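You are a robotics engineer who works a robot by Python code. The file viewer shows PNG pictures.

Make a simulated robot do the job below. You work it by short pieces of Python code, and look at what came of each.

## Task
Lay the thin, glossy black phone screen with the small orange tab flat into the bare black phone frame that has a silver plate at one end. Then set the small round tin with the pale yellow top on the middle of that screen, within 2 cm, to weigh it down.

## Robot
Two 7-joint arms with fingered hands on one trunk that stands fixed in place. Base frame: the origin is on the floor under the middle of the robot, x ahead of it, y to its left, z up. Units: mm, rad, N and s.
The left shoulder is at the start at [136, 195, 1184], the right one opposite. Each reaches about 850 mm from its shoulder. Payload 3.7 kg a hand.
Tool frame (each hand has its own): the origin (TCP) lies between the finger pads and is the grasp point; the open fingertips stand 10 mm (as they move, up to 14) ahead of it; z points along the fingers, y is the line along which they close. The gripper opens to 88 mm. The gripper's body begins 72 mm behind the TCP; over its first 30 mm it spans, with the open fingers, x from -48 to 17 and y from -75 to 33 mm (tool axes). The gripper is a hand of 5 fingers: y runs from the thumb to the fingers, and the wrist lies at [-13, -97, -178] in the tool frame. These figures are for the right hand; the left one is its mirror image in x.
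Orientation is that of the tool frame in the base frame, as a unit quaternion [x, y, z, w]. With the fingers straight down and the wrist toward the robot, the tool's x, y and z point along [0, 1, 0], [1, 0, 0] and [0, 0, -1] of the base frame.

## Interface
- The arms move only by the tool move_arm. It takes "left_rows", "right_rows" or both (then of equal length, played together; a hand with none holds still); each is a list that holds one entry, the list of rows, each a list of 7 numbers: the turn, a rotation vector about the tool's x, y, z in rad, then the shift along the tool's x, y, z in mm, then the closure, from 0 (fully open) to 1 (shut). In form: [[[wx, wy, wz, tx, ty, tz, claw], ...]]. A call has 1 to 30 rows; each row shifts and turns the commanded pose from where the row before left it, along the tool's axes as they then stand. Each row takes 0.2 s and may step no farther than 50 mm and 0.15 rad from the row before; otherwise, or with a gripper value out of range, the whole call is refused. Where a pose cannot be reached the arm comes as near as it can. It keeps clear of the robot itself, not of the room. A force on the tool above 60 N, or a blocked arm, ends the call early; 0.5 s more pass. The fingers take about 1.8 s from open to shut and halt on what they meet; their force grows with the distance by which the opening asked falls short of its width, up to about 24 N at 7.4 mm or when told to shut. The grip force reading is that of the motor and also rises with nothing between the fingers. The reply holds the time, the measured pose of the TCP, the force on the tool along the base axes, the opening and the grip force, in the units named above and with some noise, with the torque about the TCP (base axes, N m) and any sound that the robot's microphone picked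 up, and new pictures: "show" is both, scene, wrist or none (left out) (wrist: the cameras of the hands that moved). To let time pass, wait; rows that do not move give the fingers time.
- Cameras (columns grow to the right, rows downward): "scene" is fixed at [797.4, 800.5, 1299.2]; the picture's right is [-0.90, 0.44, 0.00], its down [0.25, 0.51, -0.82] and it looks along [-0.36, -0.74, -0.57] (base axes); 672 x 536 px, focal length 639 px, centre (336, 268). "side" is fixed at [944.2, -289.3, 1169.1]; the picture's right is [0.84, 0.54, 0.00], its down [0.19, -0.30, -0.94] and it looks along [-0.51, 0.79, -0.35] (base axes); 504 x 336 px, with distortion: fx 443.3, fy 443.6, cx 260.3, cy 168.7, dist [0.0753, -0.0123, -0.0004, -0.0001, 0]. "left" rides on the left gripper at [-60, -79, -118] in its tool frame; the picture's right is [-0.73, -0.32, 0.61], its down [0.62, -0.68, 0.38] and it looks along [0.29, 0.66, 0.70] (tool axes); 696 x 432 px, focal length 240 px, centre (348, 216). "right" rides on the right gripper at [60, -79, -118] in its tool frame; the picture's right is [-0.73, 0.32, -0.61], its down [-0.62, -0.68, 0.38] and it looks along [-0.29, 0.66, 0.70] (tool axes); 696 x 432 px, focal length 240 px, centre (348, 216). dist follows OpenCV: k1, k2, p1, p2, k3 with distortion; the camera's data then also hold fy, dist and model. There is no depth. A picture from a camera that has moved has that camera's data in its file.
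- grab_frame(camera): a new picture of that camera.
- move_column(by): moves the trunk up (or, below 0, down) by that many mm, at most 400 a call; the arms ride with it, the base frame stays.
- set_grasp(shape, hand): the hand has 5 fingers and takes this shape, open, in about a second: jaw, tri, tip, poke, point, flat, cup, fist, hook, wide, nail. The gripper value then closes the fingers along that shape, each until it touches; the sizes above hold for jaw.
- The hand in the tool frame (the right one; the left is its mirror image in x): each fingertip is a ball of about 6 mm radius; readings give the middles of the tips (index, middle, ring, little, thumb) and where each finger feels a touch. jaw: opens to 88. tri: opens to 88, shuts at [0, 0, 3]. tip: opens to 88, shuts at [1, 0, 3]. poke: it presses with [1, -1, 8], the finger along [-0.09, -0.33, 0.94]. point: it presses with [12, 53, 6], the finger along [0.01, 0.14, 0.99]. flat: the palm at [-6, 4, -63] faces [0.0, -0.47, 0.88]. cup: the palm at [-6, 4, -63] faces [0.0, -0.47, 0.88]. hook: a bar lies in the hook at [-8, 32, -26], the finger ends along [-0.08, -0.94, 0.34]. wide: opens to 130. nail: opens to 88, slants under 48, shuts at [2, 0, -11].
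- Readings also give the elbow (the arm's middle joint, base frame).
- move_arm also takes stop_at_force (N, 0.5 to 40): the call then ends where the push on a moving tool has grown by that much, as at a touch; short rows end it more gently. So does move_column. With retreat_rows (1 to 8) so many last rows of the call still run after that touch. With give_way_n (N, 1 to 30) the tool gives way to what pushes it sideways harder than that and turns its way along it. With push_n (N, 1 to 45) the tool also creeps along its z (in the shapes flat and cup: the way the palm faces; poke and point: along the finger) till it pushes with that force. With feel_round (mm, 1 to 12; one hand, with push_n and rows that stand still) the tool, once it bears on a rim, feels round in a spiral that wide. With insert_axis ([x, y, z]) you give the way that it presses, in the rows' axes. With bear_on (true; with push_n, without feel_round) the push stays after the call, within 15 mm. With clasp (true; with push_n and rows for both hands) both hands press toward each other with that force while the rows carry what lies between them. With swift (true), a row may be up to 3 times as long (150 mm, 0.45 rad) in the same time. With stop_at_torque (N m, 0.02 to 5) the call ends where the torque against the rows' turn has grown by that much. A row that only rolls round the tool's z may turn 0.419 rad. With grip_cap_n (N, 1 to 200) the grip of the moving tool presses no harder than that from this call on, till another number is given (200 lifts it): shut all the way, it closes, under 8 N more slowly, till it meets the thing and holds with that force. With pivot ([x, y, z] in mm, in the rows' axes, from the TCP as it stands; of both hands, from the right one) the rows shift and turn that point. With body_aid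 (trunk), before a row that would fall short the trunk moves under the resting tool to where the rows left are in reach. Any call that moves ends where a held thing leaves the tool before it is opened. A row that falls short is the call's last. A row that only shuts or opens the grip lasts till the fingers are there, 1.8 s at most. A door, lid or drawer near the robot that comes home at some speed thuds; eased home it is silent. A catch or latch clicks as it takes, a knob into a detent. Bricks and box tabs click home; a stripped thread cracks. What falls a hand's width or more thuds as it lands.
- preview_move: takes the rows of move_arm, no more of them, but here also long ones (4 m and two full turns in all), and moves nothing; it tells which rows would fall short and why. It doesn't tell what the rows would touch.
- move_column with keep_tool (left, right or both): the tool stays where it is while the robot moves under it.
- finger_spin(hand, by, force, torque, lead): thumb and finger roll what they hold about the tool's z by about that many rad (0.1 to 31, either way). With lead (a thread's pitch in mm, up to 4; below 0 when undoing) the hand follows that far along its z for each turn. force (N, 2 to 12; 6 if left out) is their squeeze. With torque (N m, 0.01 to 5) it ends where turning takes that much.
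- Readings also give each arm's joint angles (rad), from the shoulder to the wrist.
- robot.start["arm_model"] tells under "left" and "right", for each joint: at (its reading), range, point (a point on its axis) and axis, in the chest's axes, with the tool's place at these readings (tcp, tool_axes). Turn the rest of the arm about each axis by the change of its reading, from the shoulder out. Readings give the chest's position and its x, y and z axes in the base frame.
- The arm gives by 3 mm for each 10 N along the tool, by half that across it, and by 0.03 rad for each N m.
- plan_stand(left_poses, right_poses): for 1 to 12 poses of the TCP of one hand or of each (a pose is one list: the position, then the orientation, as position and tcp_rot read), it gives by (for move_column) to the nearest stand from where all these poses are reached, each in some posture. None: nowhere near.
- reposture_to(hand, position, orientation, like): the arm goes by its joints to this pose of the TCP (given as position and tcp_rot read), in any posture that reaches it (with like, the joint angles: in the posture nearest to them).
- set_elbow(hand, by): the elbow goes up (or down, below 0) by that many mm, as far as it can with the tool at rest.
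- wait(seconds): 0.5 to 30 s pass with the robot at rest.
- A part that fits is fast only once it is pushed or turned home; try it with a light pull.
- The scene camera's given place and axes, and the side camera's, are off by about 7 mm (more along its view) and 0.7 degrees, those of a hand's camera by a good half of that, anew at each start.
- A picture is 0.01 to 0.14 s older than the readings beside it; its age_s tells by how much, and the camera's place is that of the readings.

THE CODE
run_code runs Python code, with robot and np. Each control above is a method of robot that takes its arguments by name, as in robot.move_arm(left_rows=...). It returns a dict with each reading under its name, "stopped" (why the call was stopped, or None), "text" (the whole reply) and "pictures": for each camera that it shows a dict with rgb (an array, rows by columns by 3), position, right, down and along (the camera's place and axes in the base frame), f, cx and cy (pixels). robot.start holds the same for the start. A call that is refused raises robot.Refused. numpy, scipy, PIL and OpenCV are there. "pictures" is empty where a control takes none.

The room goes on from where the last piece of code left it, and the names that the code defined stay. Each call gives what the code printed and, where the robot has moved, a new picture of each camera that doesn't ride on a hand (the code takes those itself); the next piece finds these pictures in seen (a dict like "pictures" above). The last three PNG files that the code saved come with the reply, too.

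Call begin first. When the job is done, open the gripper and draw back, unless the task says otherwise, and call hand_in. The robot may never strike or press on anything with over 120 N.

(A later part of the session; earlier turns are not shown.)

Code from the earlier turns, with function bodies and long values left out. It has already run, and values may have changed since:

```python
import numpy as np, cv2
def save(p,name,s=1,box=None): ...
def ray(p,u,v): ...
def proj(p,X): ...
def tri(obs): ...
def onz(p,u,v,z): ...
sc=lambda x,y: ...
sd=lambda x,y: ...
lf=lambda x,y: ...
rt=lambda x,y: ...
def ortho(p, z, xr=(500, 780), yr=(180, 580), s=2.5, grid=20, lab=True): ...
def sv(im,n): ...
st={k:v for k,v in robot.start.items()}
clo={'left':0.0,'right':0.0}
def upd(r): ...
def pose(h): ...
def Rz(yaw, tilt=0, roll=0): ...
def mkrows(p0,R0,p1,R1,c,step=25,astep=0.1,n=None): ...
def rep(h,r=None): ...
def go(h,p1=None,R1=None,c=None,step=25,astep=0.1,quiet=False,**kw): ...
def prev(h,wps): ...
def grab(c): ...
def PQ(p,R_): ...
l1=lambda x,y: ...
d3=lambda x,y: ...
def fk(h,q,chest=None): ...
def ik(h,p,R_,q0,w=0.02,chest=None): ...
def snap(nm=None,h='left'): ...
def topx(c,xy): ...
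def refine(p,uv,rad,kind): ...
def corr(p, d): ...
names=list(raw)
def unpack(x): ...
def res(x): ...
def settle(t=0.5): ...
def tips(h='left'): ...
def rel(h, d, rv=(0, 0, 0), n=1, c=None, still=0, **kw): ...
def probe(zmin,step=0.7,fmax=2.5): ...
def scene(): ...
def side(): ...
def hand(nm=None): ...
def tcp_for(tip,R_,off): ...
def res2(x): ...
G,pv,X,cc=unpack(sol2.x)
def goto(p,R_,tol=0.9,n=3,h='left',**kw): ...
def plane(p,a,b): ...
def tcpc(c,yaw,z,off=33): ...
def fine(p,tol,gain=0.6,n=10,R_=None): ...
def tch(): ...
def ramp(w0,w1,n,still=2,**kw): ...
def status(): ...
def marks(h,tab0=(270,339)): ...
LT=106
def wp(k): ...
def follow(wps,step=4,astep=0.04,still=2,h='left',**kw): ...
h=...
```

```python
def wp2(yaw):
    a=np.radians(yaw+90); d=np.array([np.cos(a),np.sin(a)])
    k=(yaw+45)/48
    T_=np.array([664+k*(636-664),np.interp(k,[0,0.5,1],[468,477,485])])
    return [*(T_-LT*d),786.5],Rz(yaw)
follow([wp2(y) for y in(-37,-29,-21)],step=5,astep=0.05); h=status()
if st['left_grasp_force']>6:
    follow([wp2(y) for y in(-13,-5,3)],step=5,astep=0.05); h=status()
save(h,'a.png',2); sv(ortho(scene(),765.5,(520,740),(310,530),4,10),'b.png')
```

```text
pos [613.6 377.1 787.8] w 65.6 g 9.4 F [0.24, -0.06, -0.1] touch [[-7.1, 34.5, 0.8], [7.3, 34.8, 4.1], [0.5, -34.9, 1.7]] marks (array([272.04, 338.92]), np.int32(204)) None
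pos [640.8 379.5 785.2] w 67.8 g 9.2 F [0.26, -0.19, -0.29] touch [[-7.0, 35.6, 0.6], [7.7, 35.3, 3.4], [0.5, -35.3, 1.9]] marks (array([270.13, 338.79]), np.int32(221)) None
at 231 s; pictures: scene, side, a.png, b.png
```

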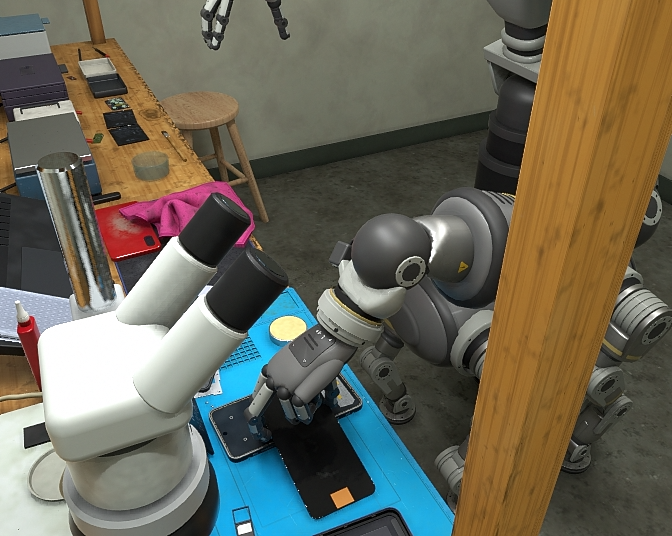

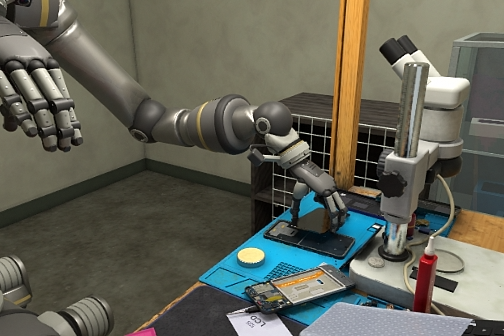

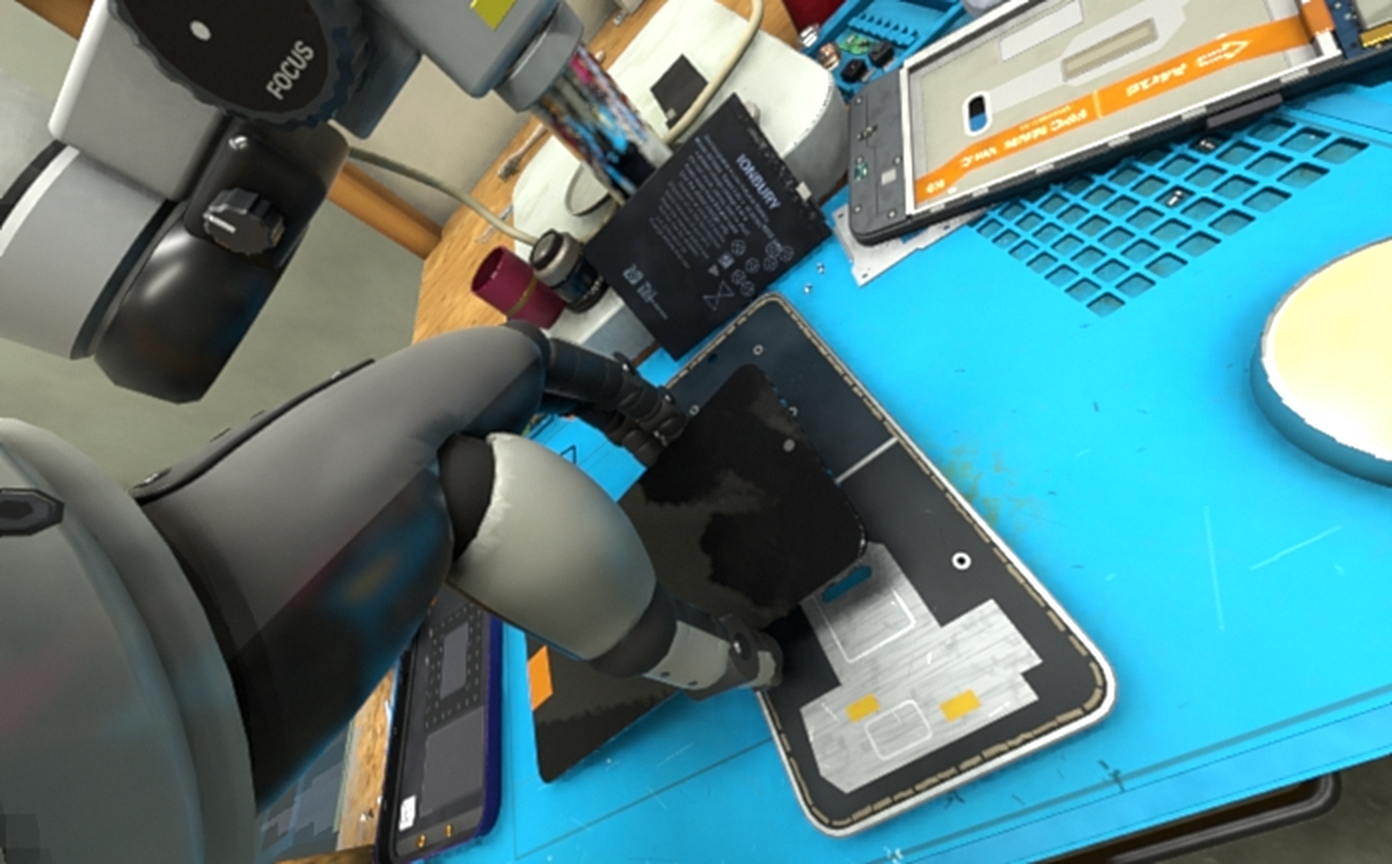

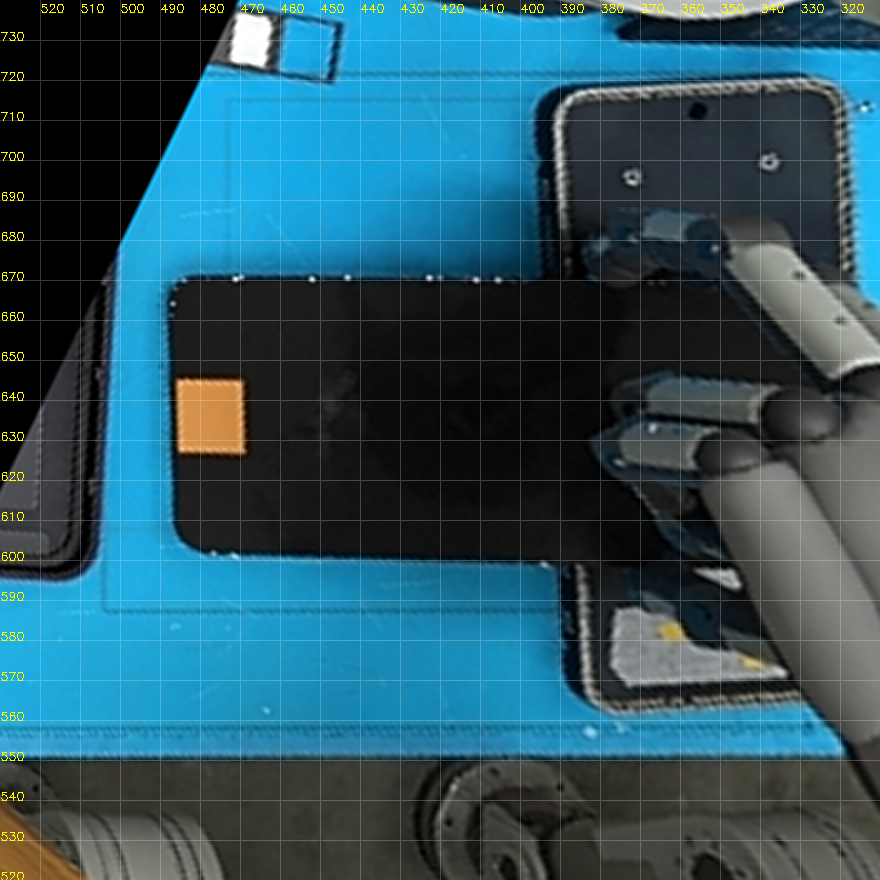

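```python
rel('left',[0,-2,-3],n=3,still=3); h=status()
for i in range(8):
    rel('left',[0,0,-1],n=1,still=4); print(pose('left')[0],st['left_mean force'],tch())
    if st['left_mean force'][2]>0.35 or pose('left')[0][2]<777.5: break
h=status(); save(side(),'a.png',8,(255,150,375,260))
```

```text
pos [640.4 377.2 782.9] w 67.8 g 9.0 F [-0.22, 0.31, -0.2] touch [[-6.9, 34.6, 1.2], [7.2, 35.7, 2.6], [-0.5, -34.6, 2.0]] marks (array([267.04, 338.16]), np.int32(237)) None
[640.9 378.1 782. ] [-0.03, 0.18, 0.05] [[-6.7, 34.9, 0.9], [7.9, 34.7, 3.4], None, None, [-0.9, -35.1, 2.0]]
[639.9 377.5 780.2] [-0.01, 0.32, -0.18] [[-7.3, 35.5, 2.0], [6.7, 35.4, 3.2], None, None, [-1.6, -34.7, 1.7]]
[639.8 375.8 779.2] [0.11, 0.02, 0.01] [[-6.3, 34.5, 1.4], [6.8, 35.5, 2.8], None, None, [-0.5, -34.7, 2.2]]
[640.8 377.8 778.6] [-0.58, -0.34, -0.07] [[-7.3, 34.2, 1.0], [8.0, 34.8, 2.7], None, None, [0.1, -35.3, 2.3]]
[640.8 377.8 778.5] [0.2, 0.09, 0.05] [[-7.4, 33.7, 0.8], [7.9, 34.8, 3.2], None, None, [-0.1, -36.0, 2.0]]
[640.9 377.9 778.2] [-0.1, -0.17, 1.86] [[-6.7, 33.8, 1.0], [7.8, 36.2, 5.8], None, None, [0.6, -36.0, 2.9]]
pos [640.9 377.9 778.2] w 65.8 g 9.5 F [-0.1, -0.17, 1.86] touch [[-6.7, 33.8, 1.0], [7.8, 36.2, 5.8], [0.6, -36.0, 2.9]] marks (array([261.63, 339.29]), np.int32(260)) None
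at 239 s; pictures: scene, side, a.png
```

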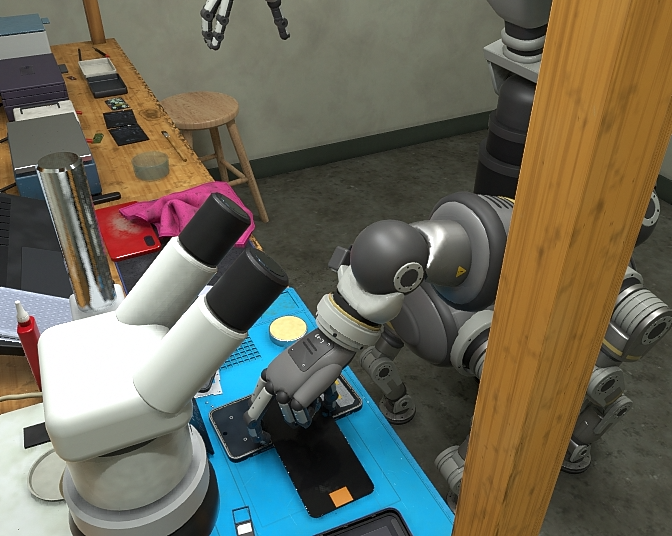

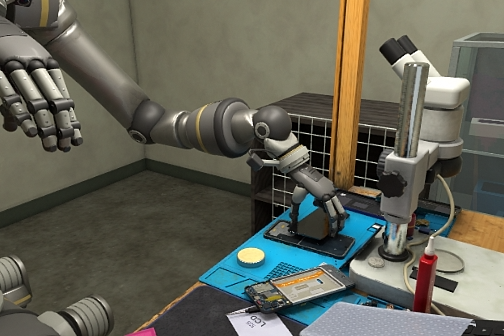

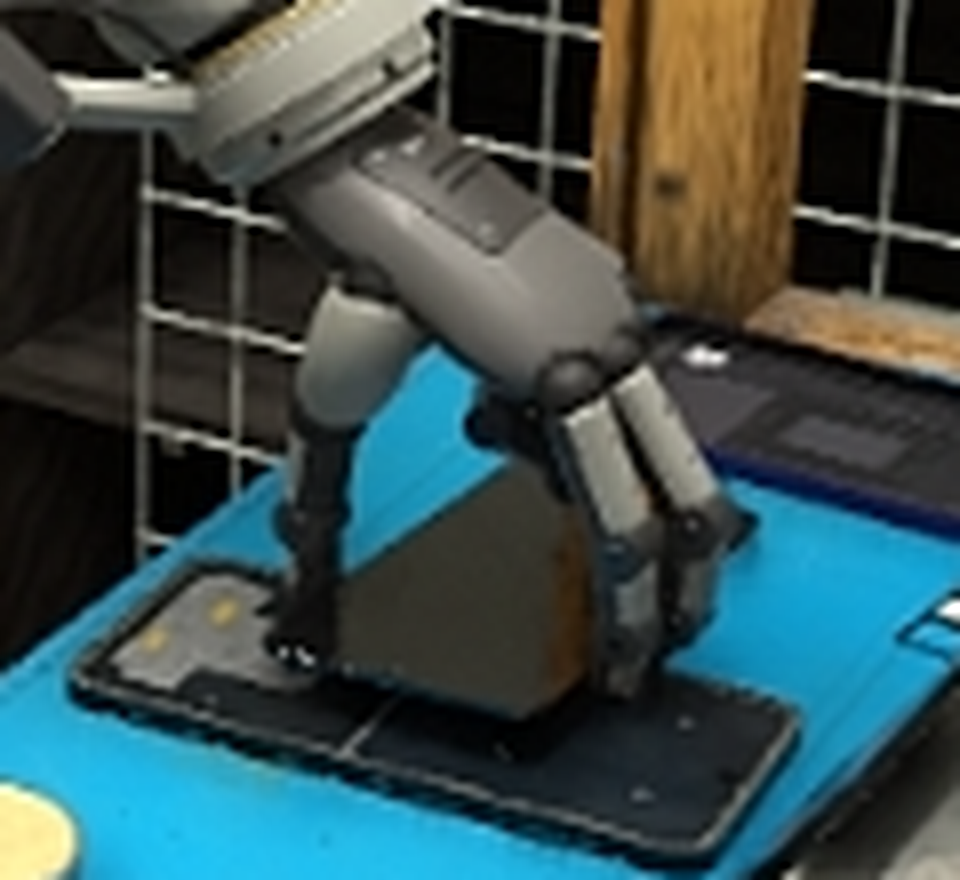

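```python
rel('left',[0,0,0.6],n=1,still=2); print(st['left_mean force'])
ramp(60,68,2,still=2); print(st['left_width'],tch())
ramp(68,76,2,still=3); print(st['left_width'],tch()); 
rel('left',[0,0,8],n=2,still=1)
ramp(76,86,1,still=2)
rel('left',[0,0,25],n=3,still=1); rep('left'); print([l for l in st['text'].split('\n') if 'sound' in l.lower()])
h=hand(); s=scene()
sv(np.hstack([ortho(s,770.5,(550,730),(310,510),3.5,10),ortho(h,770.5,(550,730),(310,510),3.5,10)]),'b.png'); save(side(),'a.png',8,(255,160,375,270))
```

```text
[0.11, 0.24, 2.62]
66.6 [[-7.3, 34.2, 1.2], [8.7, 39.5, 7.9], None, None, [-1.5, -35.4, 2.8]]
76.6 [None, [9.4, 46.2, 11.1], None, None, None]
left t 246.1 pos [640.6 378.5 810.5] y [0.999 0.051 0.001] z [ 0.001 -0.001 -1.   ] F [1.0, -0.2, -0.4] w 85.6 g 0.2 stop None
[]
at 246 s; pictures: scene, side, b.png, a.png
```

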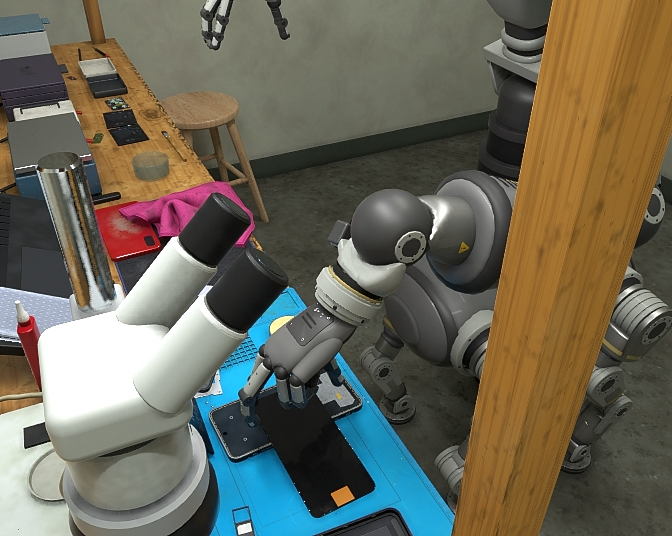

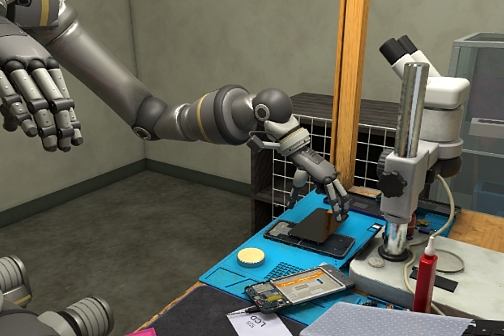

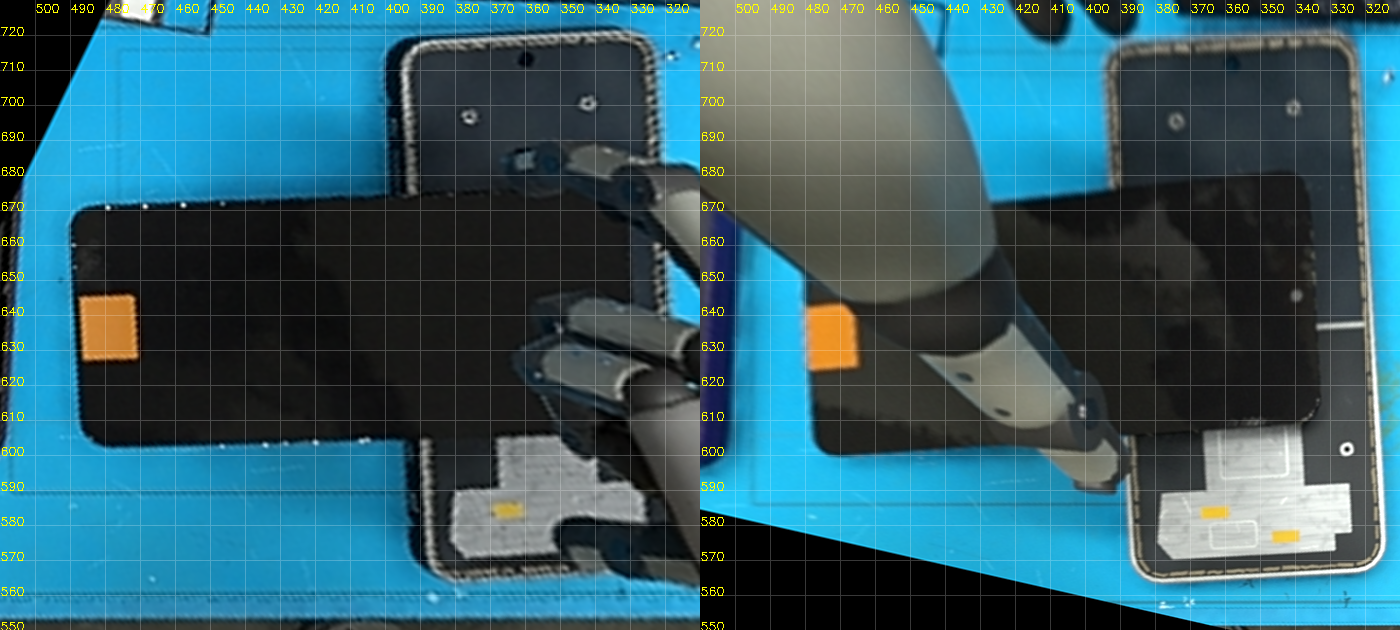

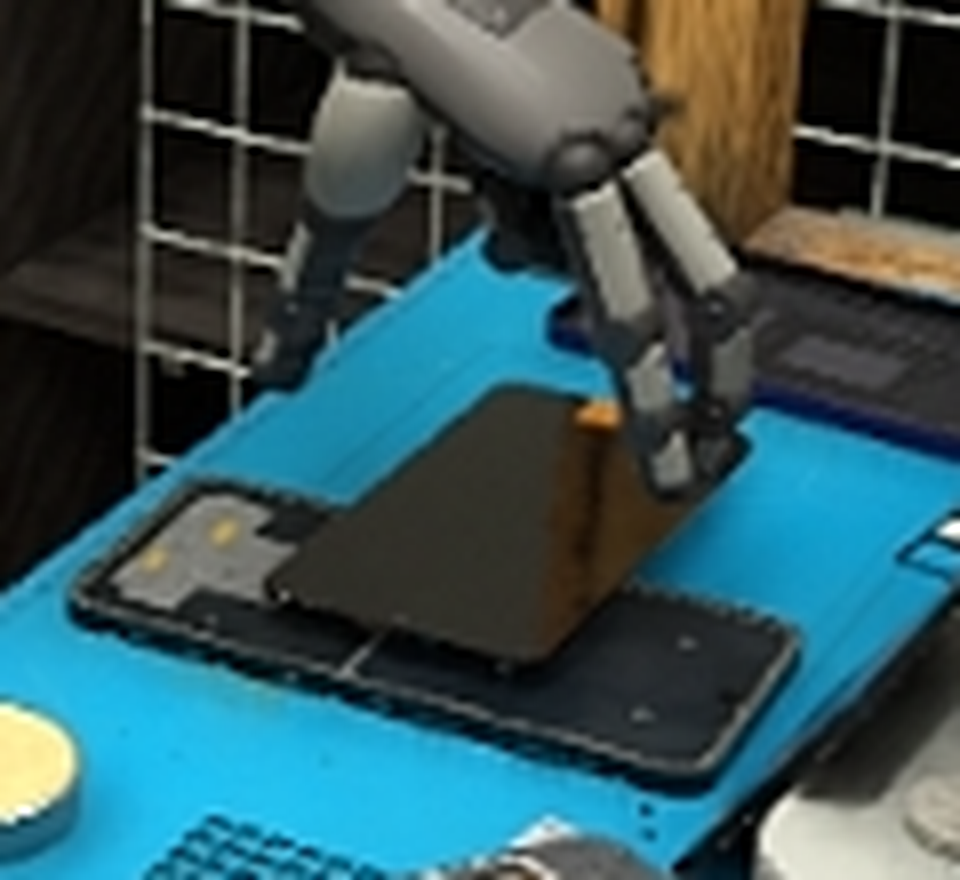

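```python
hA=h
go('left',[590,370,830],Rz(25)); settle(); hB=hand()
go('left',[560,400,840],Rz(70)); settle(); hC=hand()
s=scene(); d=side()
sv(np.hstack([ortho(hB,771,(590,690),(325,500),4,10),ortho(hC,771,(590,690),(325,500),4,10)]),'a.png')
save(hB,'b.png',2); save(hC,'c.png',2)
```

```text
left t 247.3 pos [590.4 368.7 830. ] y [0.905 0.425 0.   ] z [ 0.  0. -1.] F [-0.7, -0.1, -1.1] w 85.6 g 0.0 stop None
left t 249.7 pos [559.6 399.2 839.6] y [ 0.339  0.941 -0.002] z [-0.002 -0.002 -1.   ] F [0.5, -0.2, 0.9] w 85.6 g 0.1 stop None
at 250 s; pictures: scene, side, a.png, b.png, c.png
```

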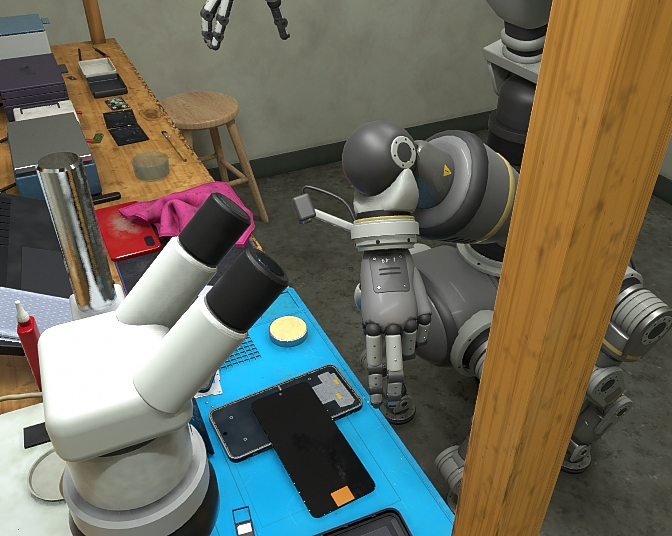

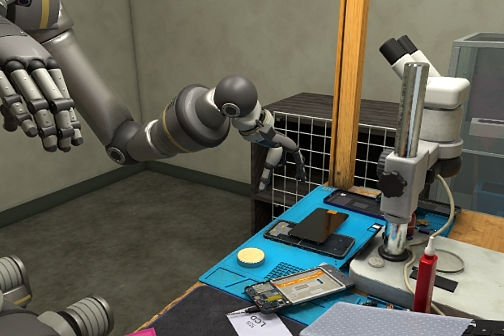

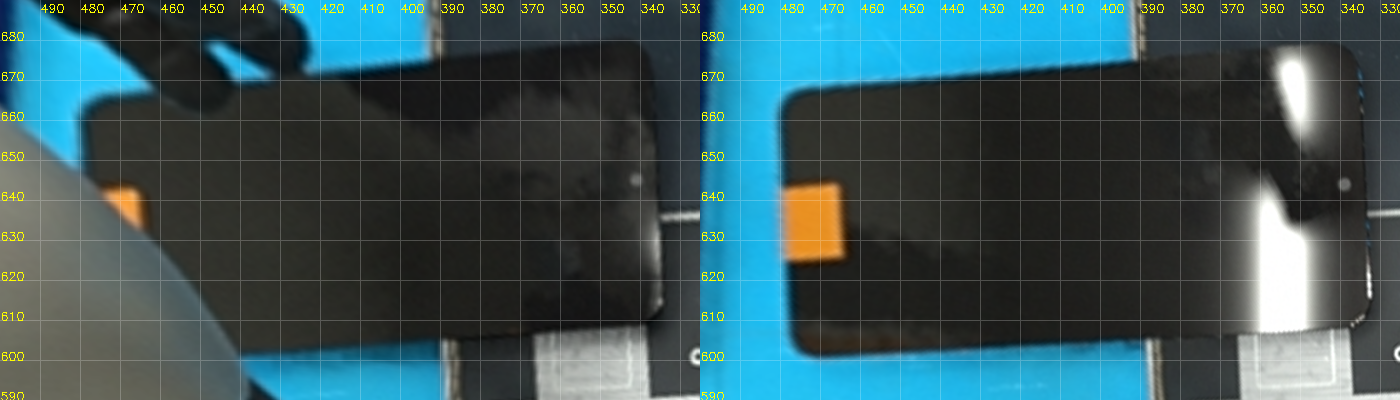

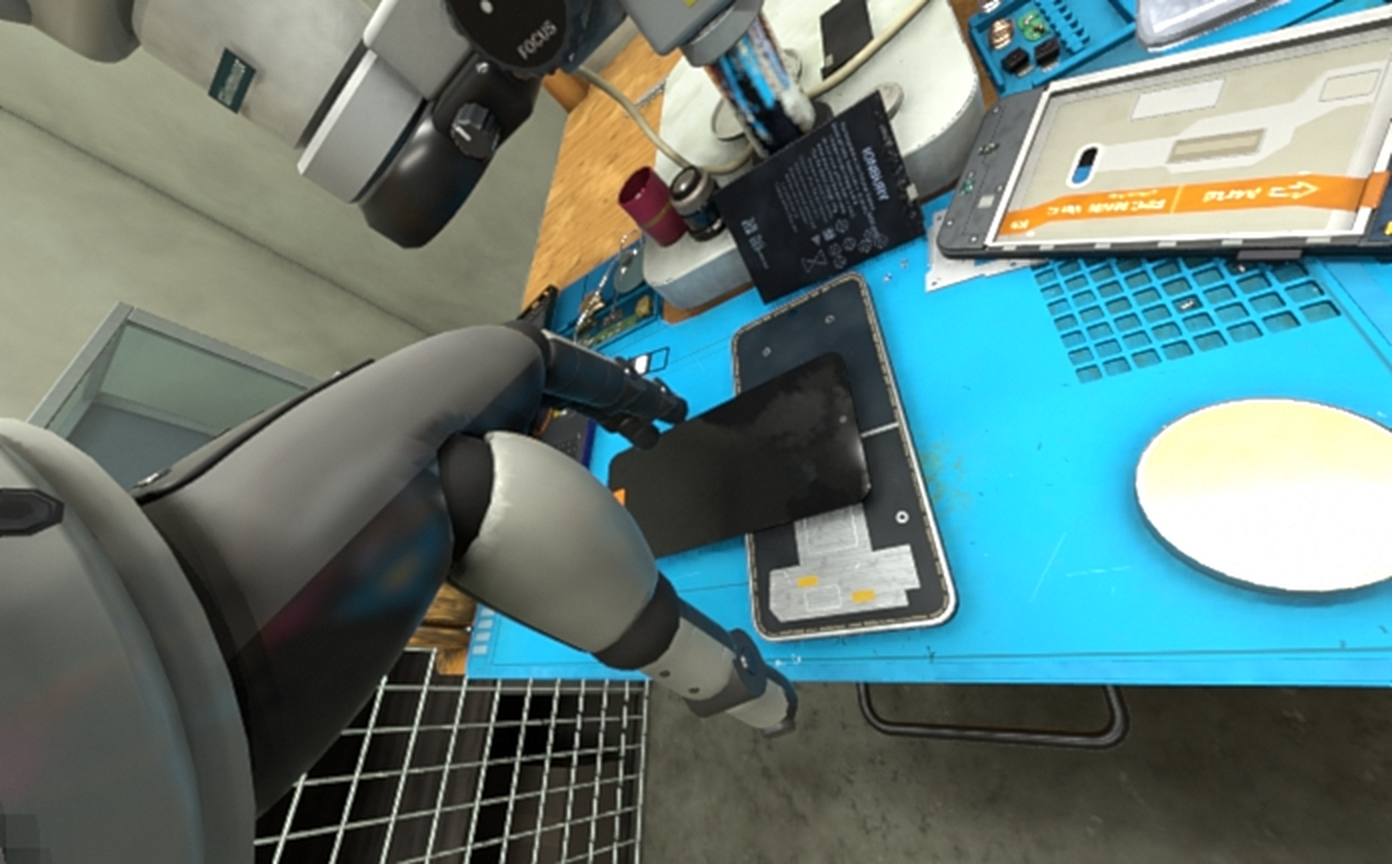

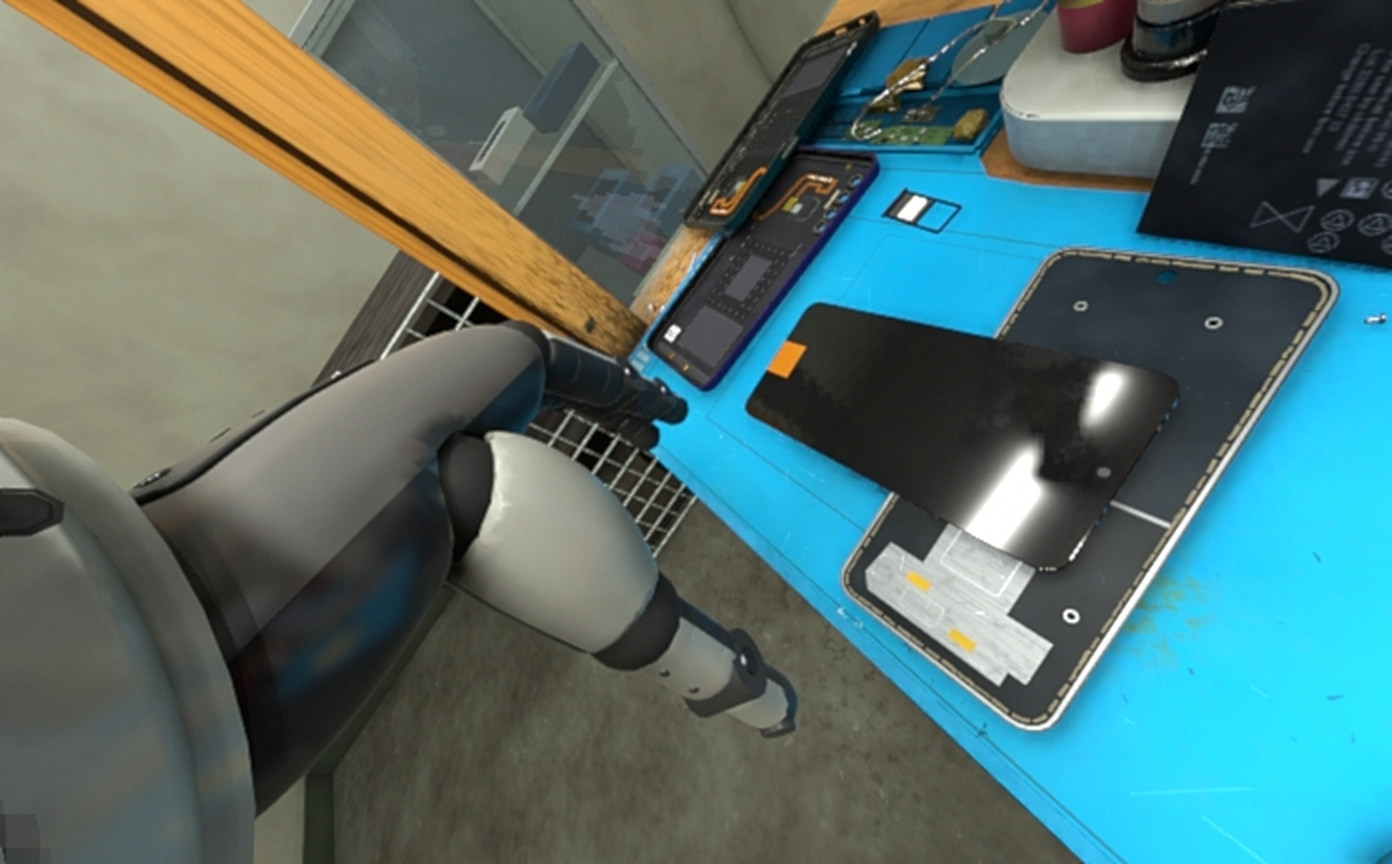

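```python
save(s,'a.png',6,(230,370,400,530))
print(proj(s,[643,338,775]),proj(hA,[643,338,775]))
dots=[(hB,*refine(hB,(843/2,419/2),4,'b')),(hC,*refine(hC,(1103/2,472/2),6,'b')),(hA,*refine(hA,proj(hA,[645.5,339.7,770.5])[0],5,'b')),(s,*refine(s,proj(s,[643,338,775])[0],2.5,'b'))]
print([np.round(x[1:],1) for x in dots]); print(tri(dots),tri(dots[:3]))
tabs=[(hC,*refine(hC,(786/2,359/2),16,'o')),(s,*refine(s,(343,496),18,'o')),(d,*refine(d,(332,213),7,'o'))]
print(tri(tabs),tri(tabs[:2]))
for c,nm in((hB,'B'),(hC,'C'),(s,'s')):
    print(nm,[onz(c,*refine(c,proj(c,X[names.index(k)])[0],5 if nm!='s' else 3.5,'b'),768.8) for k in('s1','s2')])
```

```text
[[279.93177853 394.28703888]] [[426.59395077 242.20876374]]
[array([421.7, 209.7]), array([551.9, 236.2]), array([425.1, 242.5]), array([280.5, 394.1])]
(array([642.6, 338.8, 775.9]), [0.6, 0.6, 0.3, 0.1]) (array([641.9, 338.4, 777.4]), [0.6, 0.6, 0.2])
(array([635.7, 475.8, 764. ]), [1.2, 1.2, 1.6]) (array([635.4, 476. , 765.7]), [0.4, 0.4])
B [array([696.2, 374.9, 768.8]), array([699.9, 341.2, 768.8])]
C [array([696.3, 373.7, 768.8]), array([699.9, 339.9, 768.8])]
s [array([696.5, 374.6, 768.8]), array([700.2, 340.6, 768.8])]
at 250 s; pictures: a.png
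```

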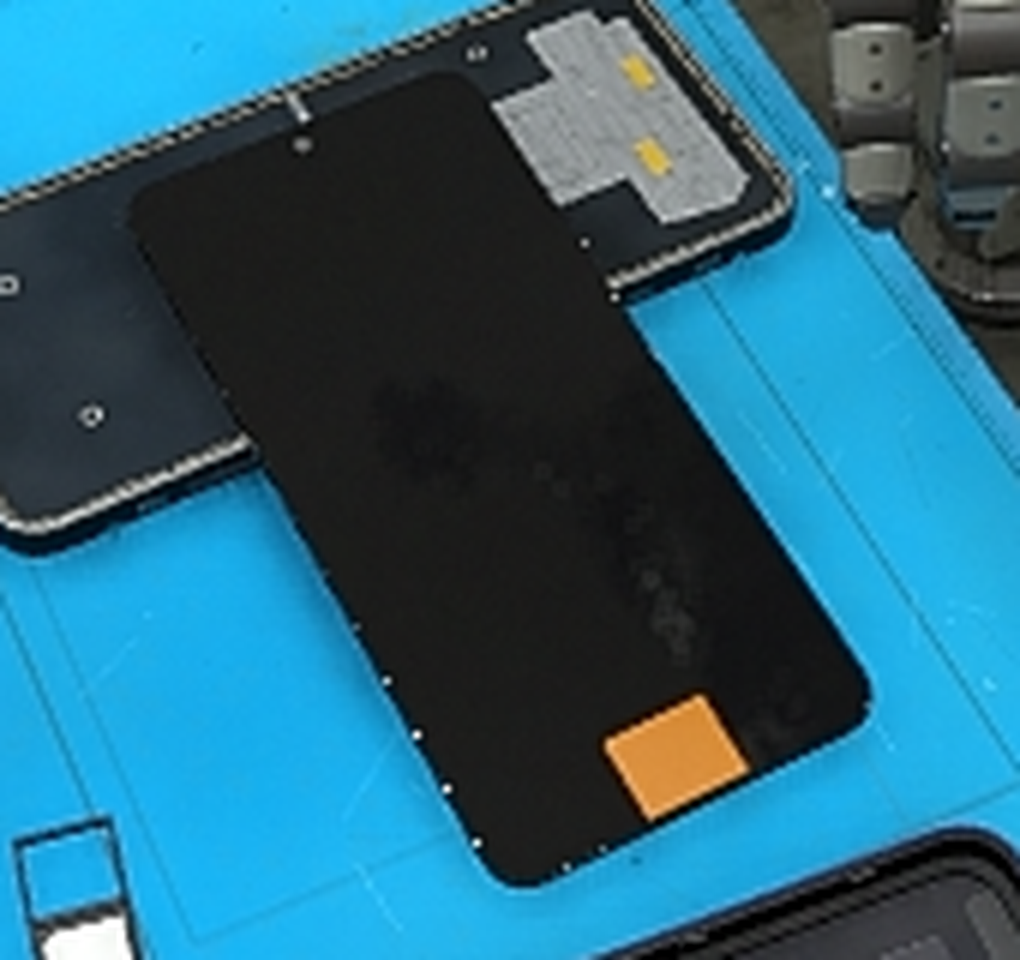

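```python
Rg=Rz(3,0,-3); print(Rg.apply([1,0,0]))
go('left',[625,405,820],Rz(3))
goto([639,410,790],Rg)
goto([639,410,779],Rg,step=4,stop_at_force=2)
ramp(86,80,1,still=2)
print(fine([639,410,775],[0.9,0.8,0.8],R_=Rg)); rep('left'); print(tips(),st['left_mean force'],tch())
h=hand(); save(h,'a.png',4,(230,140,500,410)); save(scene(),'b.png',5,(210,340,400,530))
```

```text
[-0.05226423  0.99726095 -0.05233596]
left t 253.1 pos [625.3 407.3 820.9] y [0.999 0.048 0.002] z [ 0.001  0.004 -1.   ] F [-0.3, -0.4, -0.3] w 85.6 g 0.0 stop None
left t 255.7 pos [638.3 409.6 791.1] y [0.999 0.05  0.   ] z [ 0.003 -0.049 -0.999] F [0.2, 0.0, -1.5] w 85.6 g 0.1 stop None
left t 258.2 pos [638.9 410.  779.7] y [ 0.998  0.058 -0.001] z [ 0.001 -0.051 -0.999] F [-0.7, 0.4, -0.6] w 85.6 g 0.0 stop None
True
left t 261.3 pos [639.7 410.5 775.1] y [0.999 0.048 0.   ] z [ 0.003 -0.052 -0.999] F [0.1, 0.3, -0.1] w 78.7 g 0.0 stop None
[[686.3 405.4 771.2]
 [684.9 420.3 771.4]
 [632.  433.2 820.2]
 [630.6 443.  825.8]
 [592.8 408.3 772.4]] [0.34, -0.22, -0.35] None
at 261 s; pictures: scene, side, a.png, b.png
```

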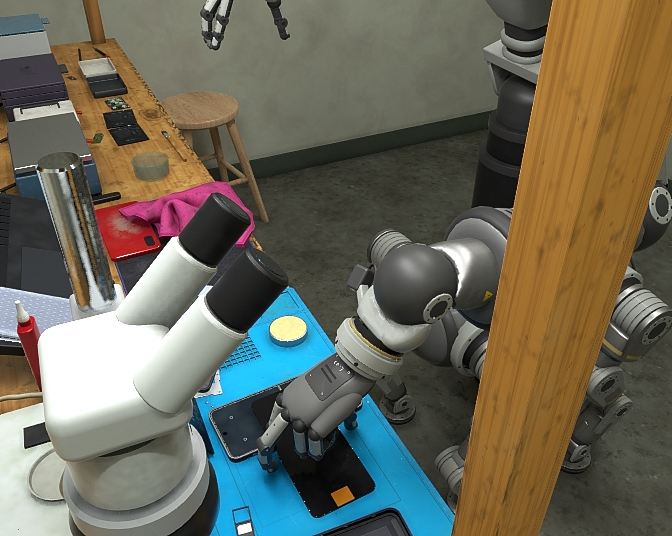

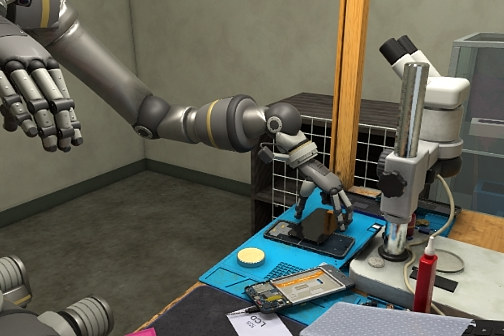

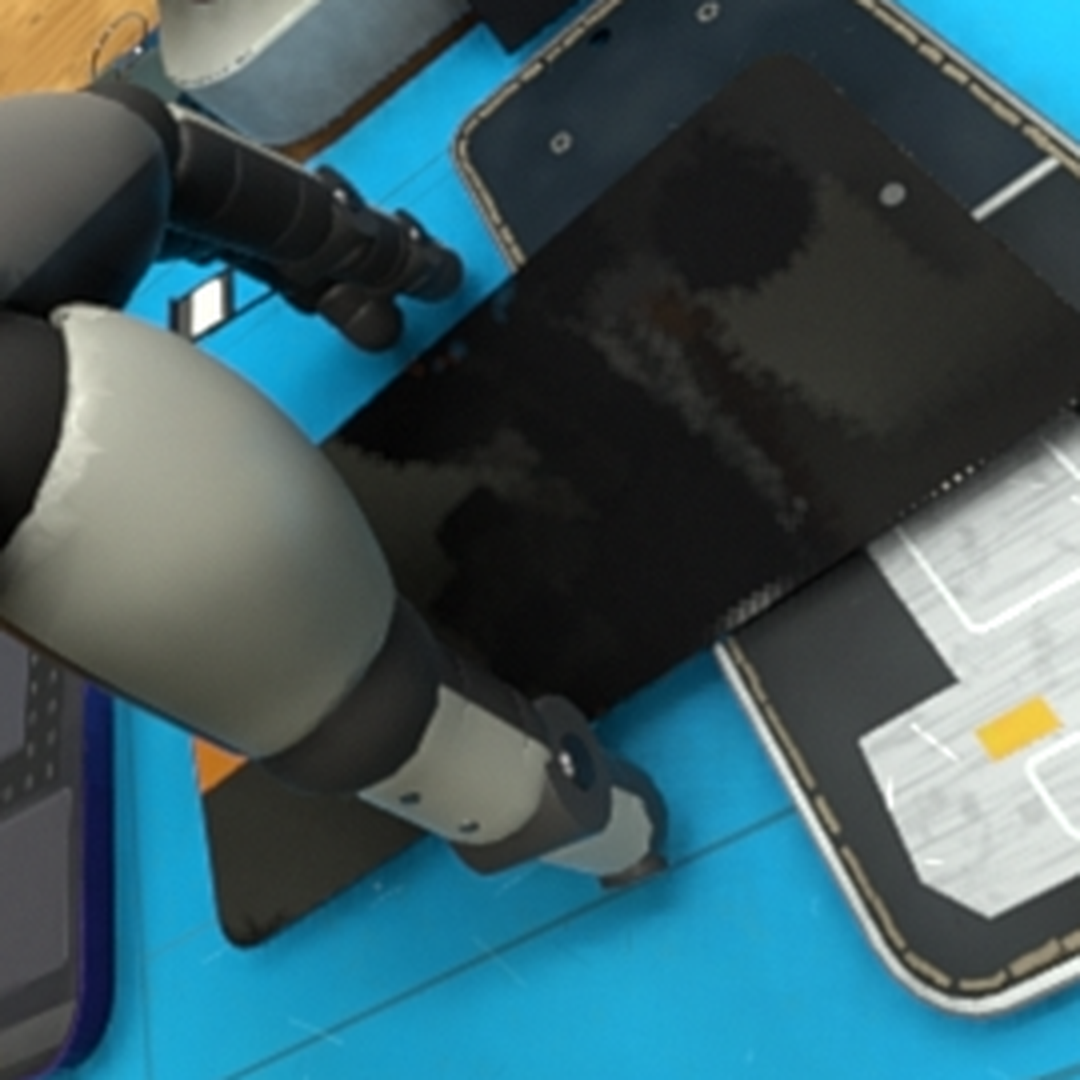

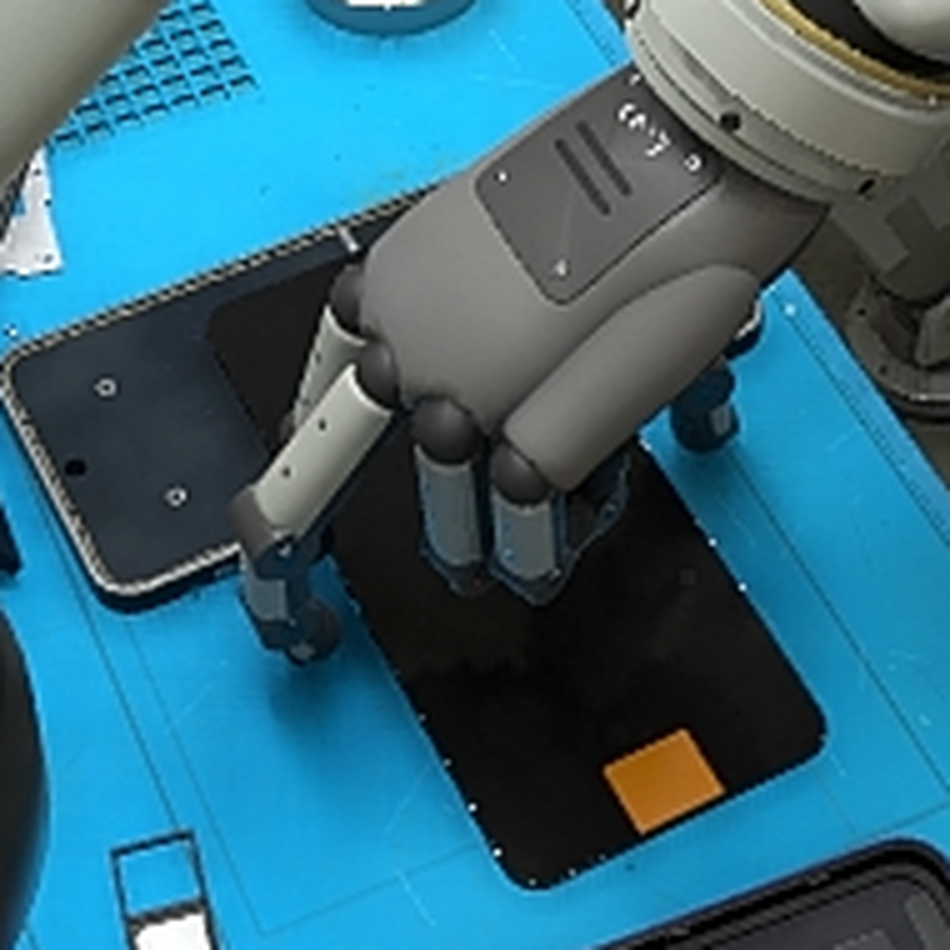

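```python
ramp(80,76,1,still=2)
print(fine([639,409.7,772.6],[0.8,0.9,0.35],n=15,R_=Rg)); rep('left'); print(tips(),st['left_mean force'],tch())
if 772.0<pose('left')[0][2]<773.2:
    rel('left',[0,0,0],c=1-66/88,still=6,grip_cap_n=4); rep('left'); print(st['left_fingertips'],st['left_mean force'],tch())
    rel('left',[0,0,0],c=1-60/88,still=6,grip_cap_n=8); rep('left'); print(st['left_fingertips'],st['left_mean force'],tch())
H0=hand(); save(H0,'a.png',4,(230,130,520,410))
```

```text
True
left t 265.1 pos [638.9 409.6 772.4] y [ 0.999  0.051 -0.001] z [ 0.001 -0.048 -0.999] F [-0.9, 0.8, 2.7] w 77.6 g 0.0 stop None
[[680.9 404.7 768.3]
 [682.6 419.2 768.9]
 [631.2 432.1 817.6]
 [630.  442.6 823.5]
 [594.2 407.4 769.8]] [-0.41, 0.98, 2.0] [None, [11.5, 46.2, 9.7], None, None, None]
left t 267.1 pos [638.9 409.3 772.2] y [ 0.999  0.048 -0.003] z [-0.    -0.047 -0.999] F [0.5, 0.6, 2.3] w 71.1 g 3.9 stop None
[[-6.5, 43.7, 3.9], [7.3, 41.8, 2.6], [21.3, -5.3, -51.8], [31.3, -5.7, -57.3], [0.0, -37.8, 3.0]] [0.63, -0.06, 2.59] [[-7.2, 37.3, 2.7], [9.0, 41.2, 7.0], None, None, [-0.1, -31.8, 3.2]]
left t 268.7 pos [639.  409.4 772.3] y [ 0.999  0.048 -0.003] z [-0.    -0.047 -0.999] F [0.5, 0.2, 1.7] w 69.3 g 8.2 stop None
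[[-6.8, 42.4, 4.0], [7.3, 41.8, 2.6], [20.6, -4.3, -54.5], [31.0, -5.0, -59.4], [0.2, -37.0, 2.9]] [0.86, 0.41, 2.61] [[-6.4, 37.8, 2.7], [9.2, 39.8, 5.9], None, None, [0.0, -32.4, 3.2]]
at 269 s; pictures: scene, side, a.png
```

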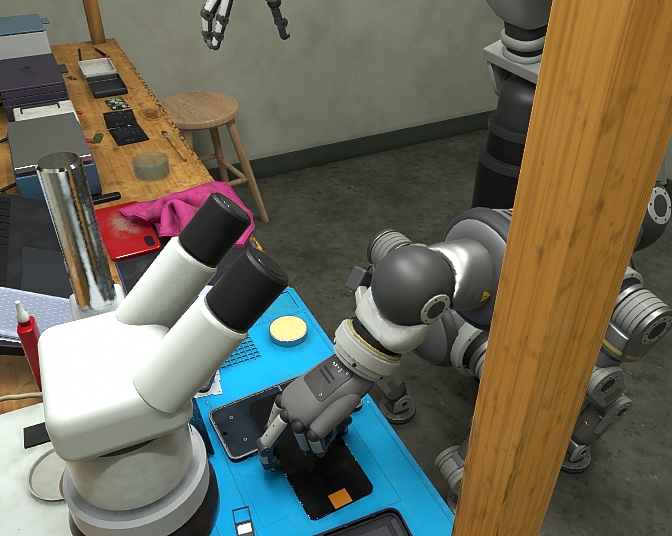

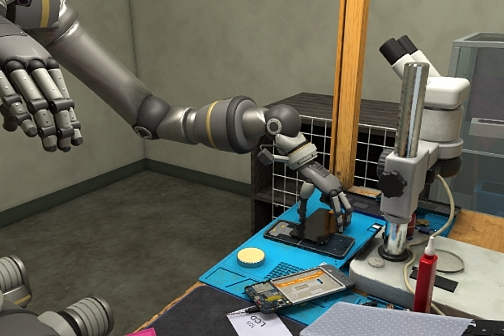

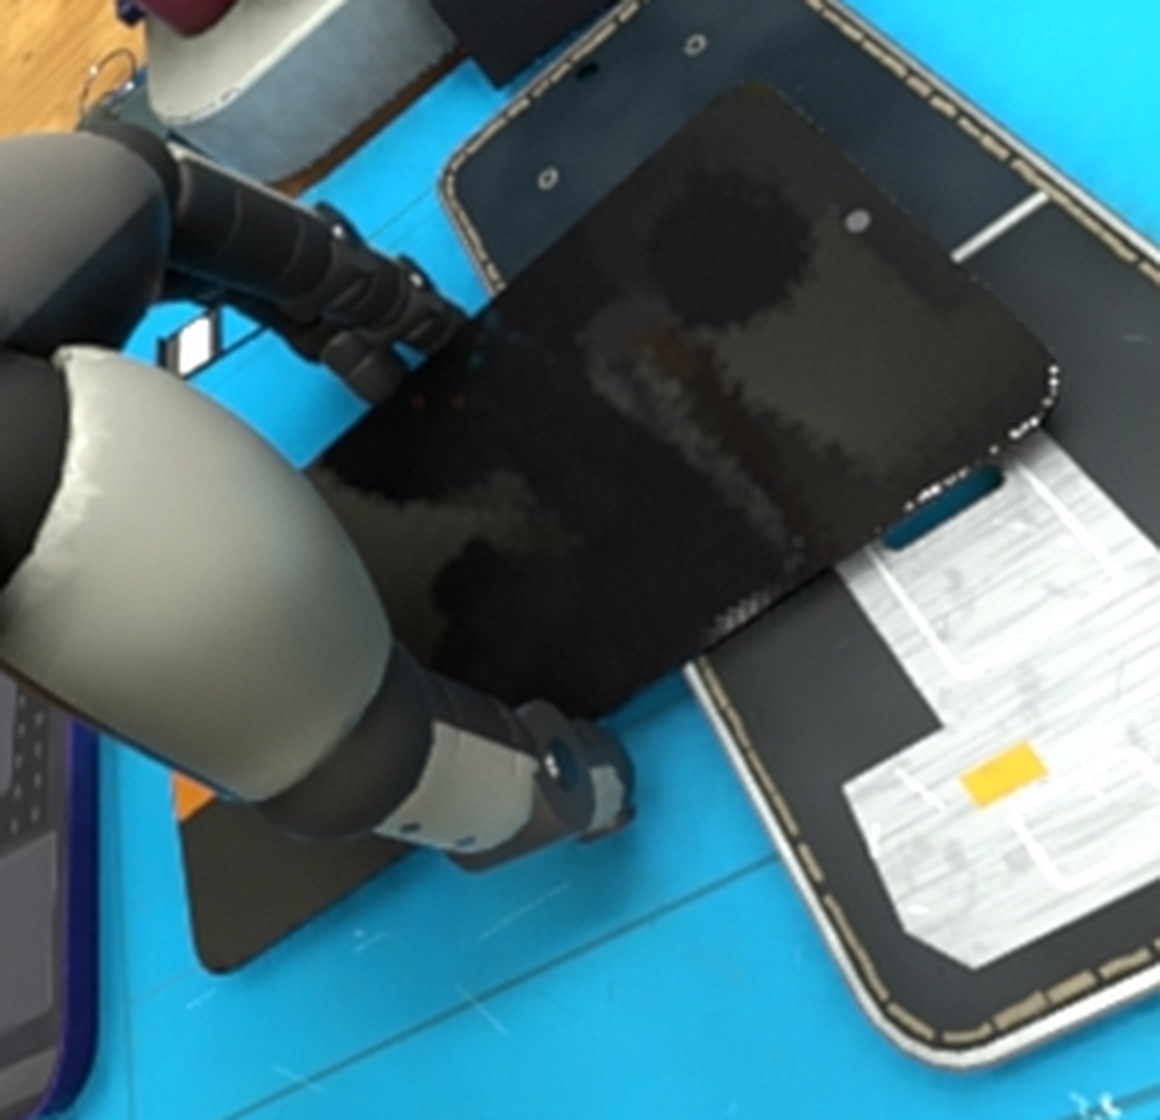

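```python
def dotpx(h,g): return np.round(refine(h,g,6,'b'),2)
dg=dotpx(H0,(444.5,185)); print(dg)
for dz in(2.5,3,3):
    rel('left',[0,0,dz],n=2,still=4); h=hand(); dg=dotpx(h,dg); t=tch()
    print(pose('left')[0],st['left_width'],st['left_grasp_force'],st['left_mean force'],t,dg,st['left_fingertips'][:2],st['left_fingertips'][4])
    if st['left_grasp_force']<5:break
save(h,'a.png',4,(230,130,520,410)); save(side(),'b.png',8,(255,160,375,270))
```

```text
[444.45 185.31]
[638.4 409.8 774.4] 69.2 8.0 [0.15, 0.02, -0.39] [[-6.7, 37.2, 3.1], [7.5, 37.1, 3.1], None, None, [-0.3, -33.3, 2.9]] [445.41 186.4 ] [[-6.8, 42.4, 4.0], [7.1, 41.0, 2.7]] [0.2, -37.0, 2.9]
[638.6 409.1 778.7] 69.2 8.1 [0.03, -0.19, -0.18] [[-6.7, 37.1, 3.1], [7.6, 36.8, 3.3], None, None, [-0.5, -33.6, 3.1]] [445.41 186.41] [[-6.8, 42.4, 4.0], [7.1, 41.0, 2.7]] [0.2, -37.0, 2.9]
[638.6 410.1 780.9] 68.9 7.7 [-0.04, 0.01, -0.89] [[-6.2, 37.6, 2.9], [7.1, 37.1, 2.8], None, None, [-0.7, -32.5, 3.1]] [445.59 186.44] [[-5.8, 40.2, 4.7], [7.1, 41.0, 2.7]] [-1.2, -36.8, 3.1]
at 273 s; pictures: scene, side, a.png, b.png
```

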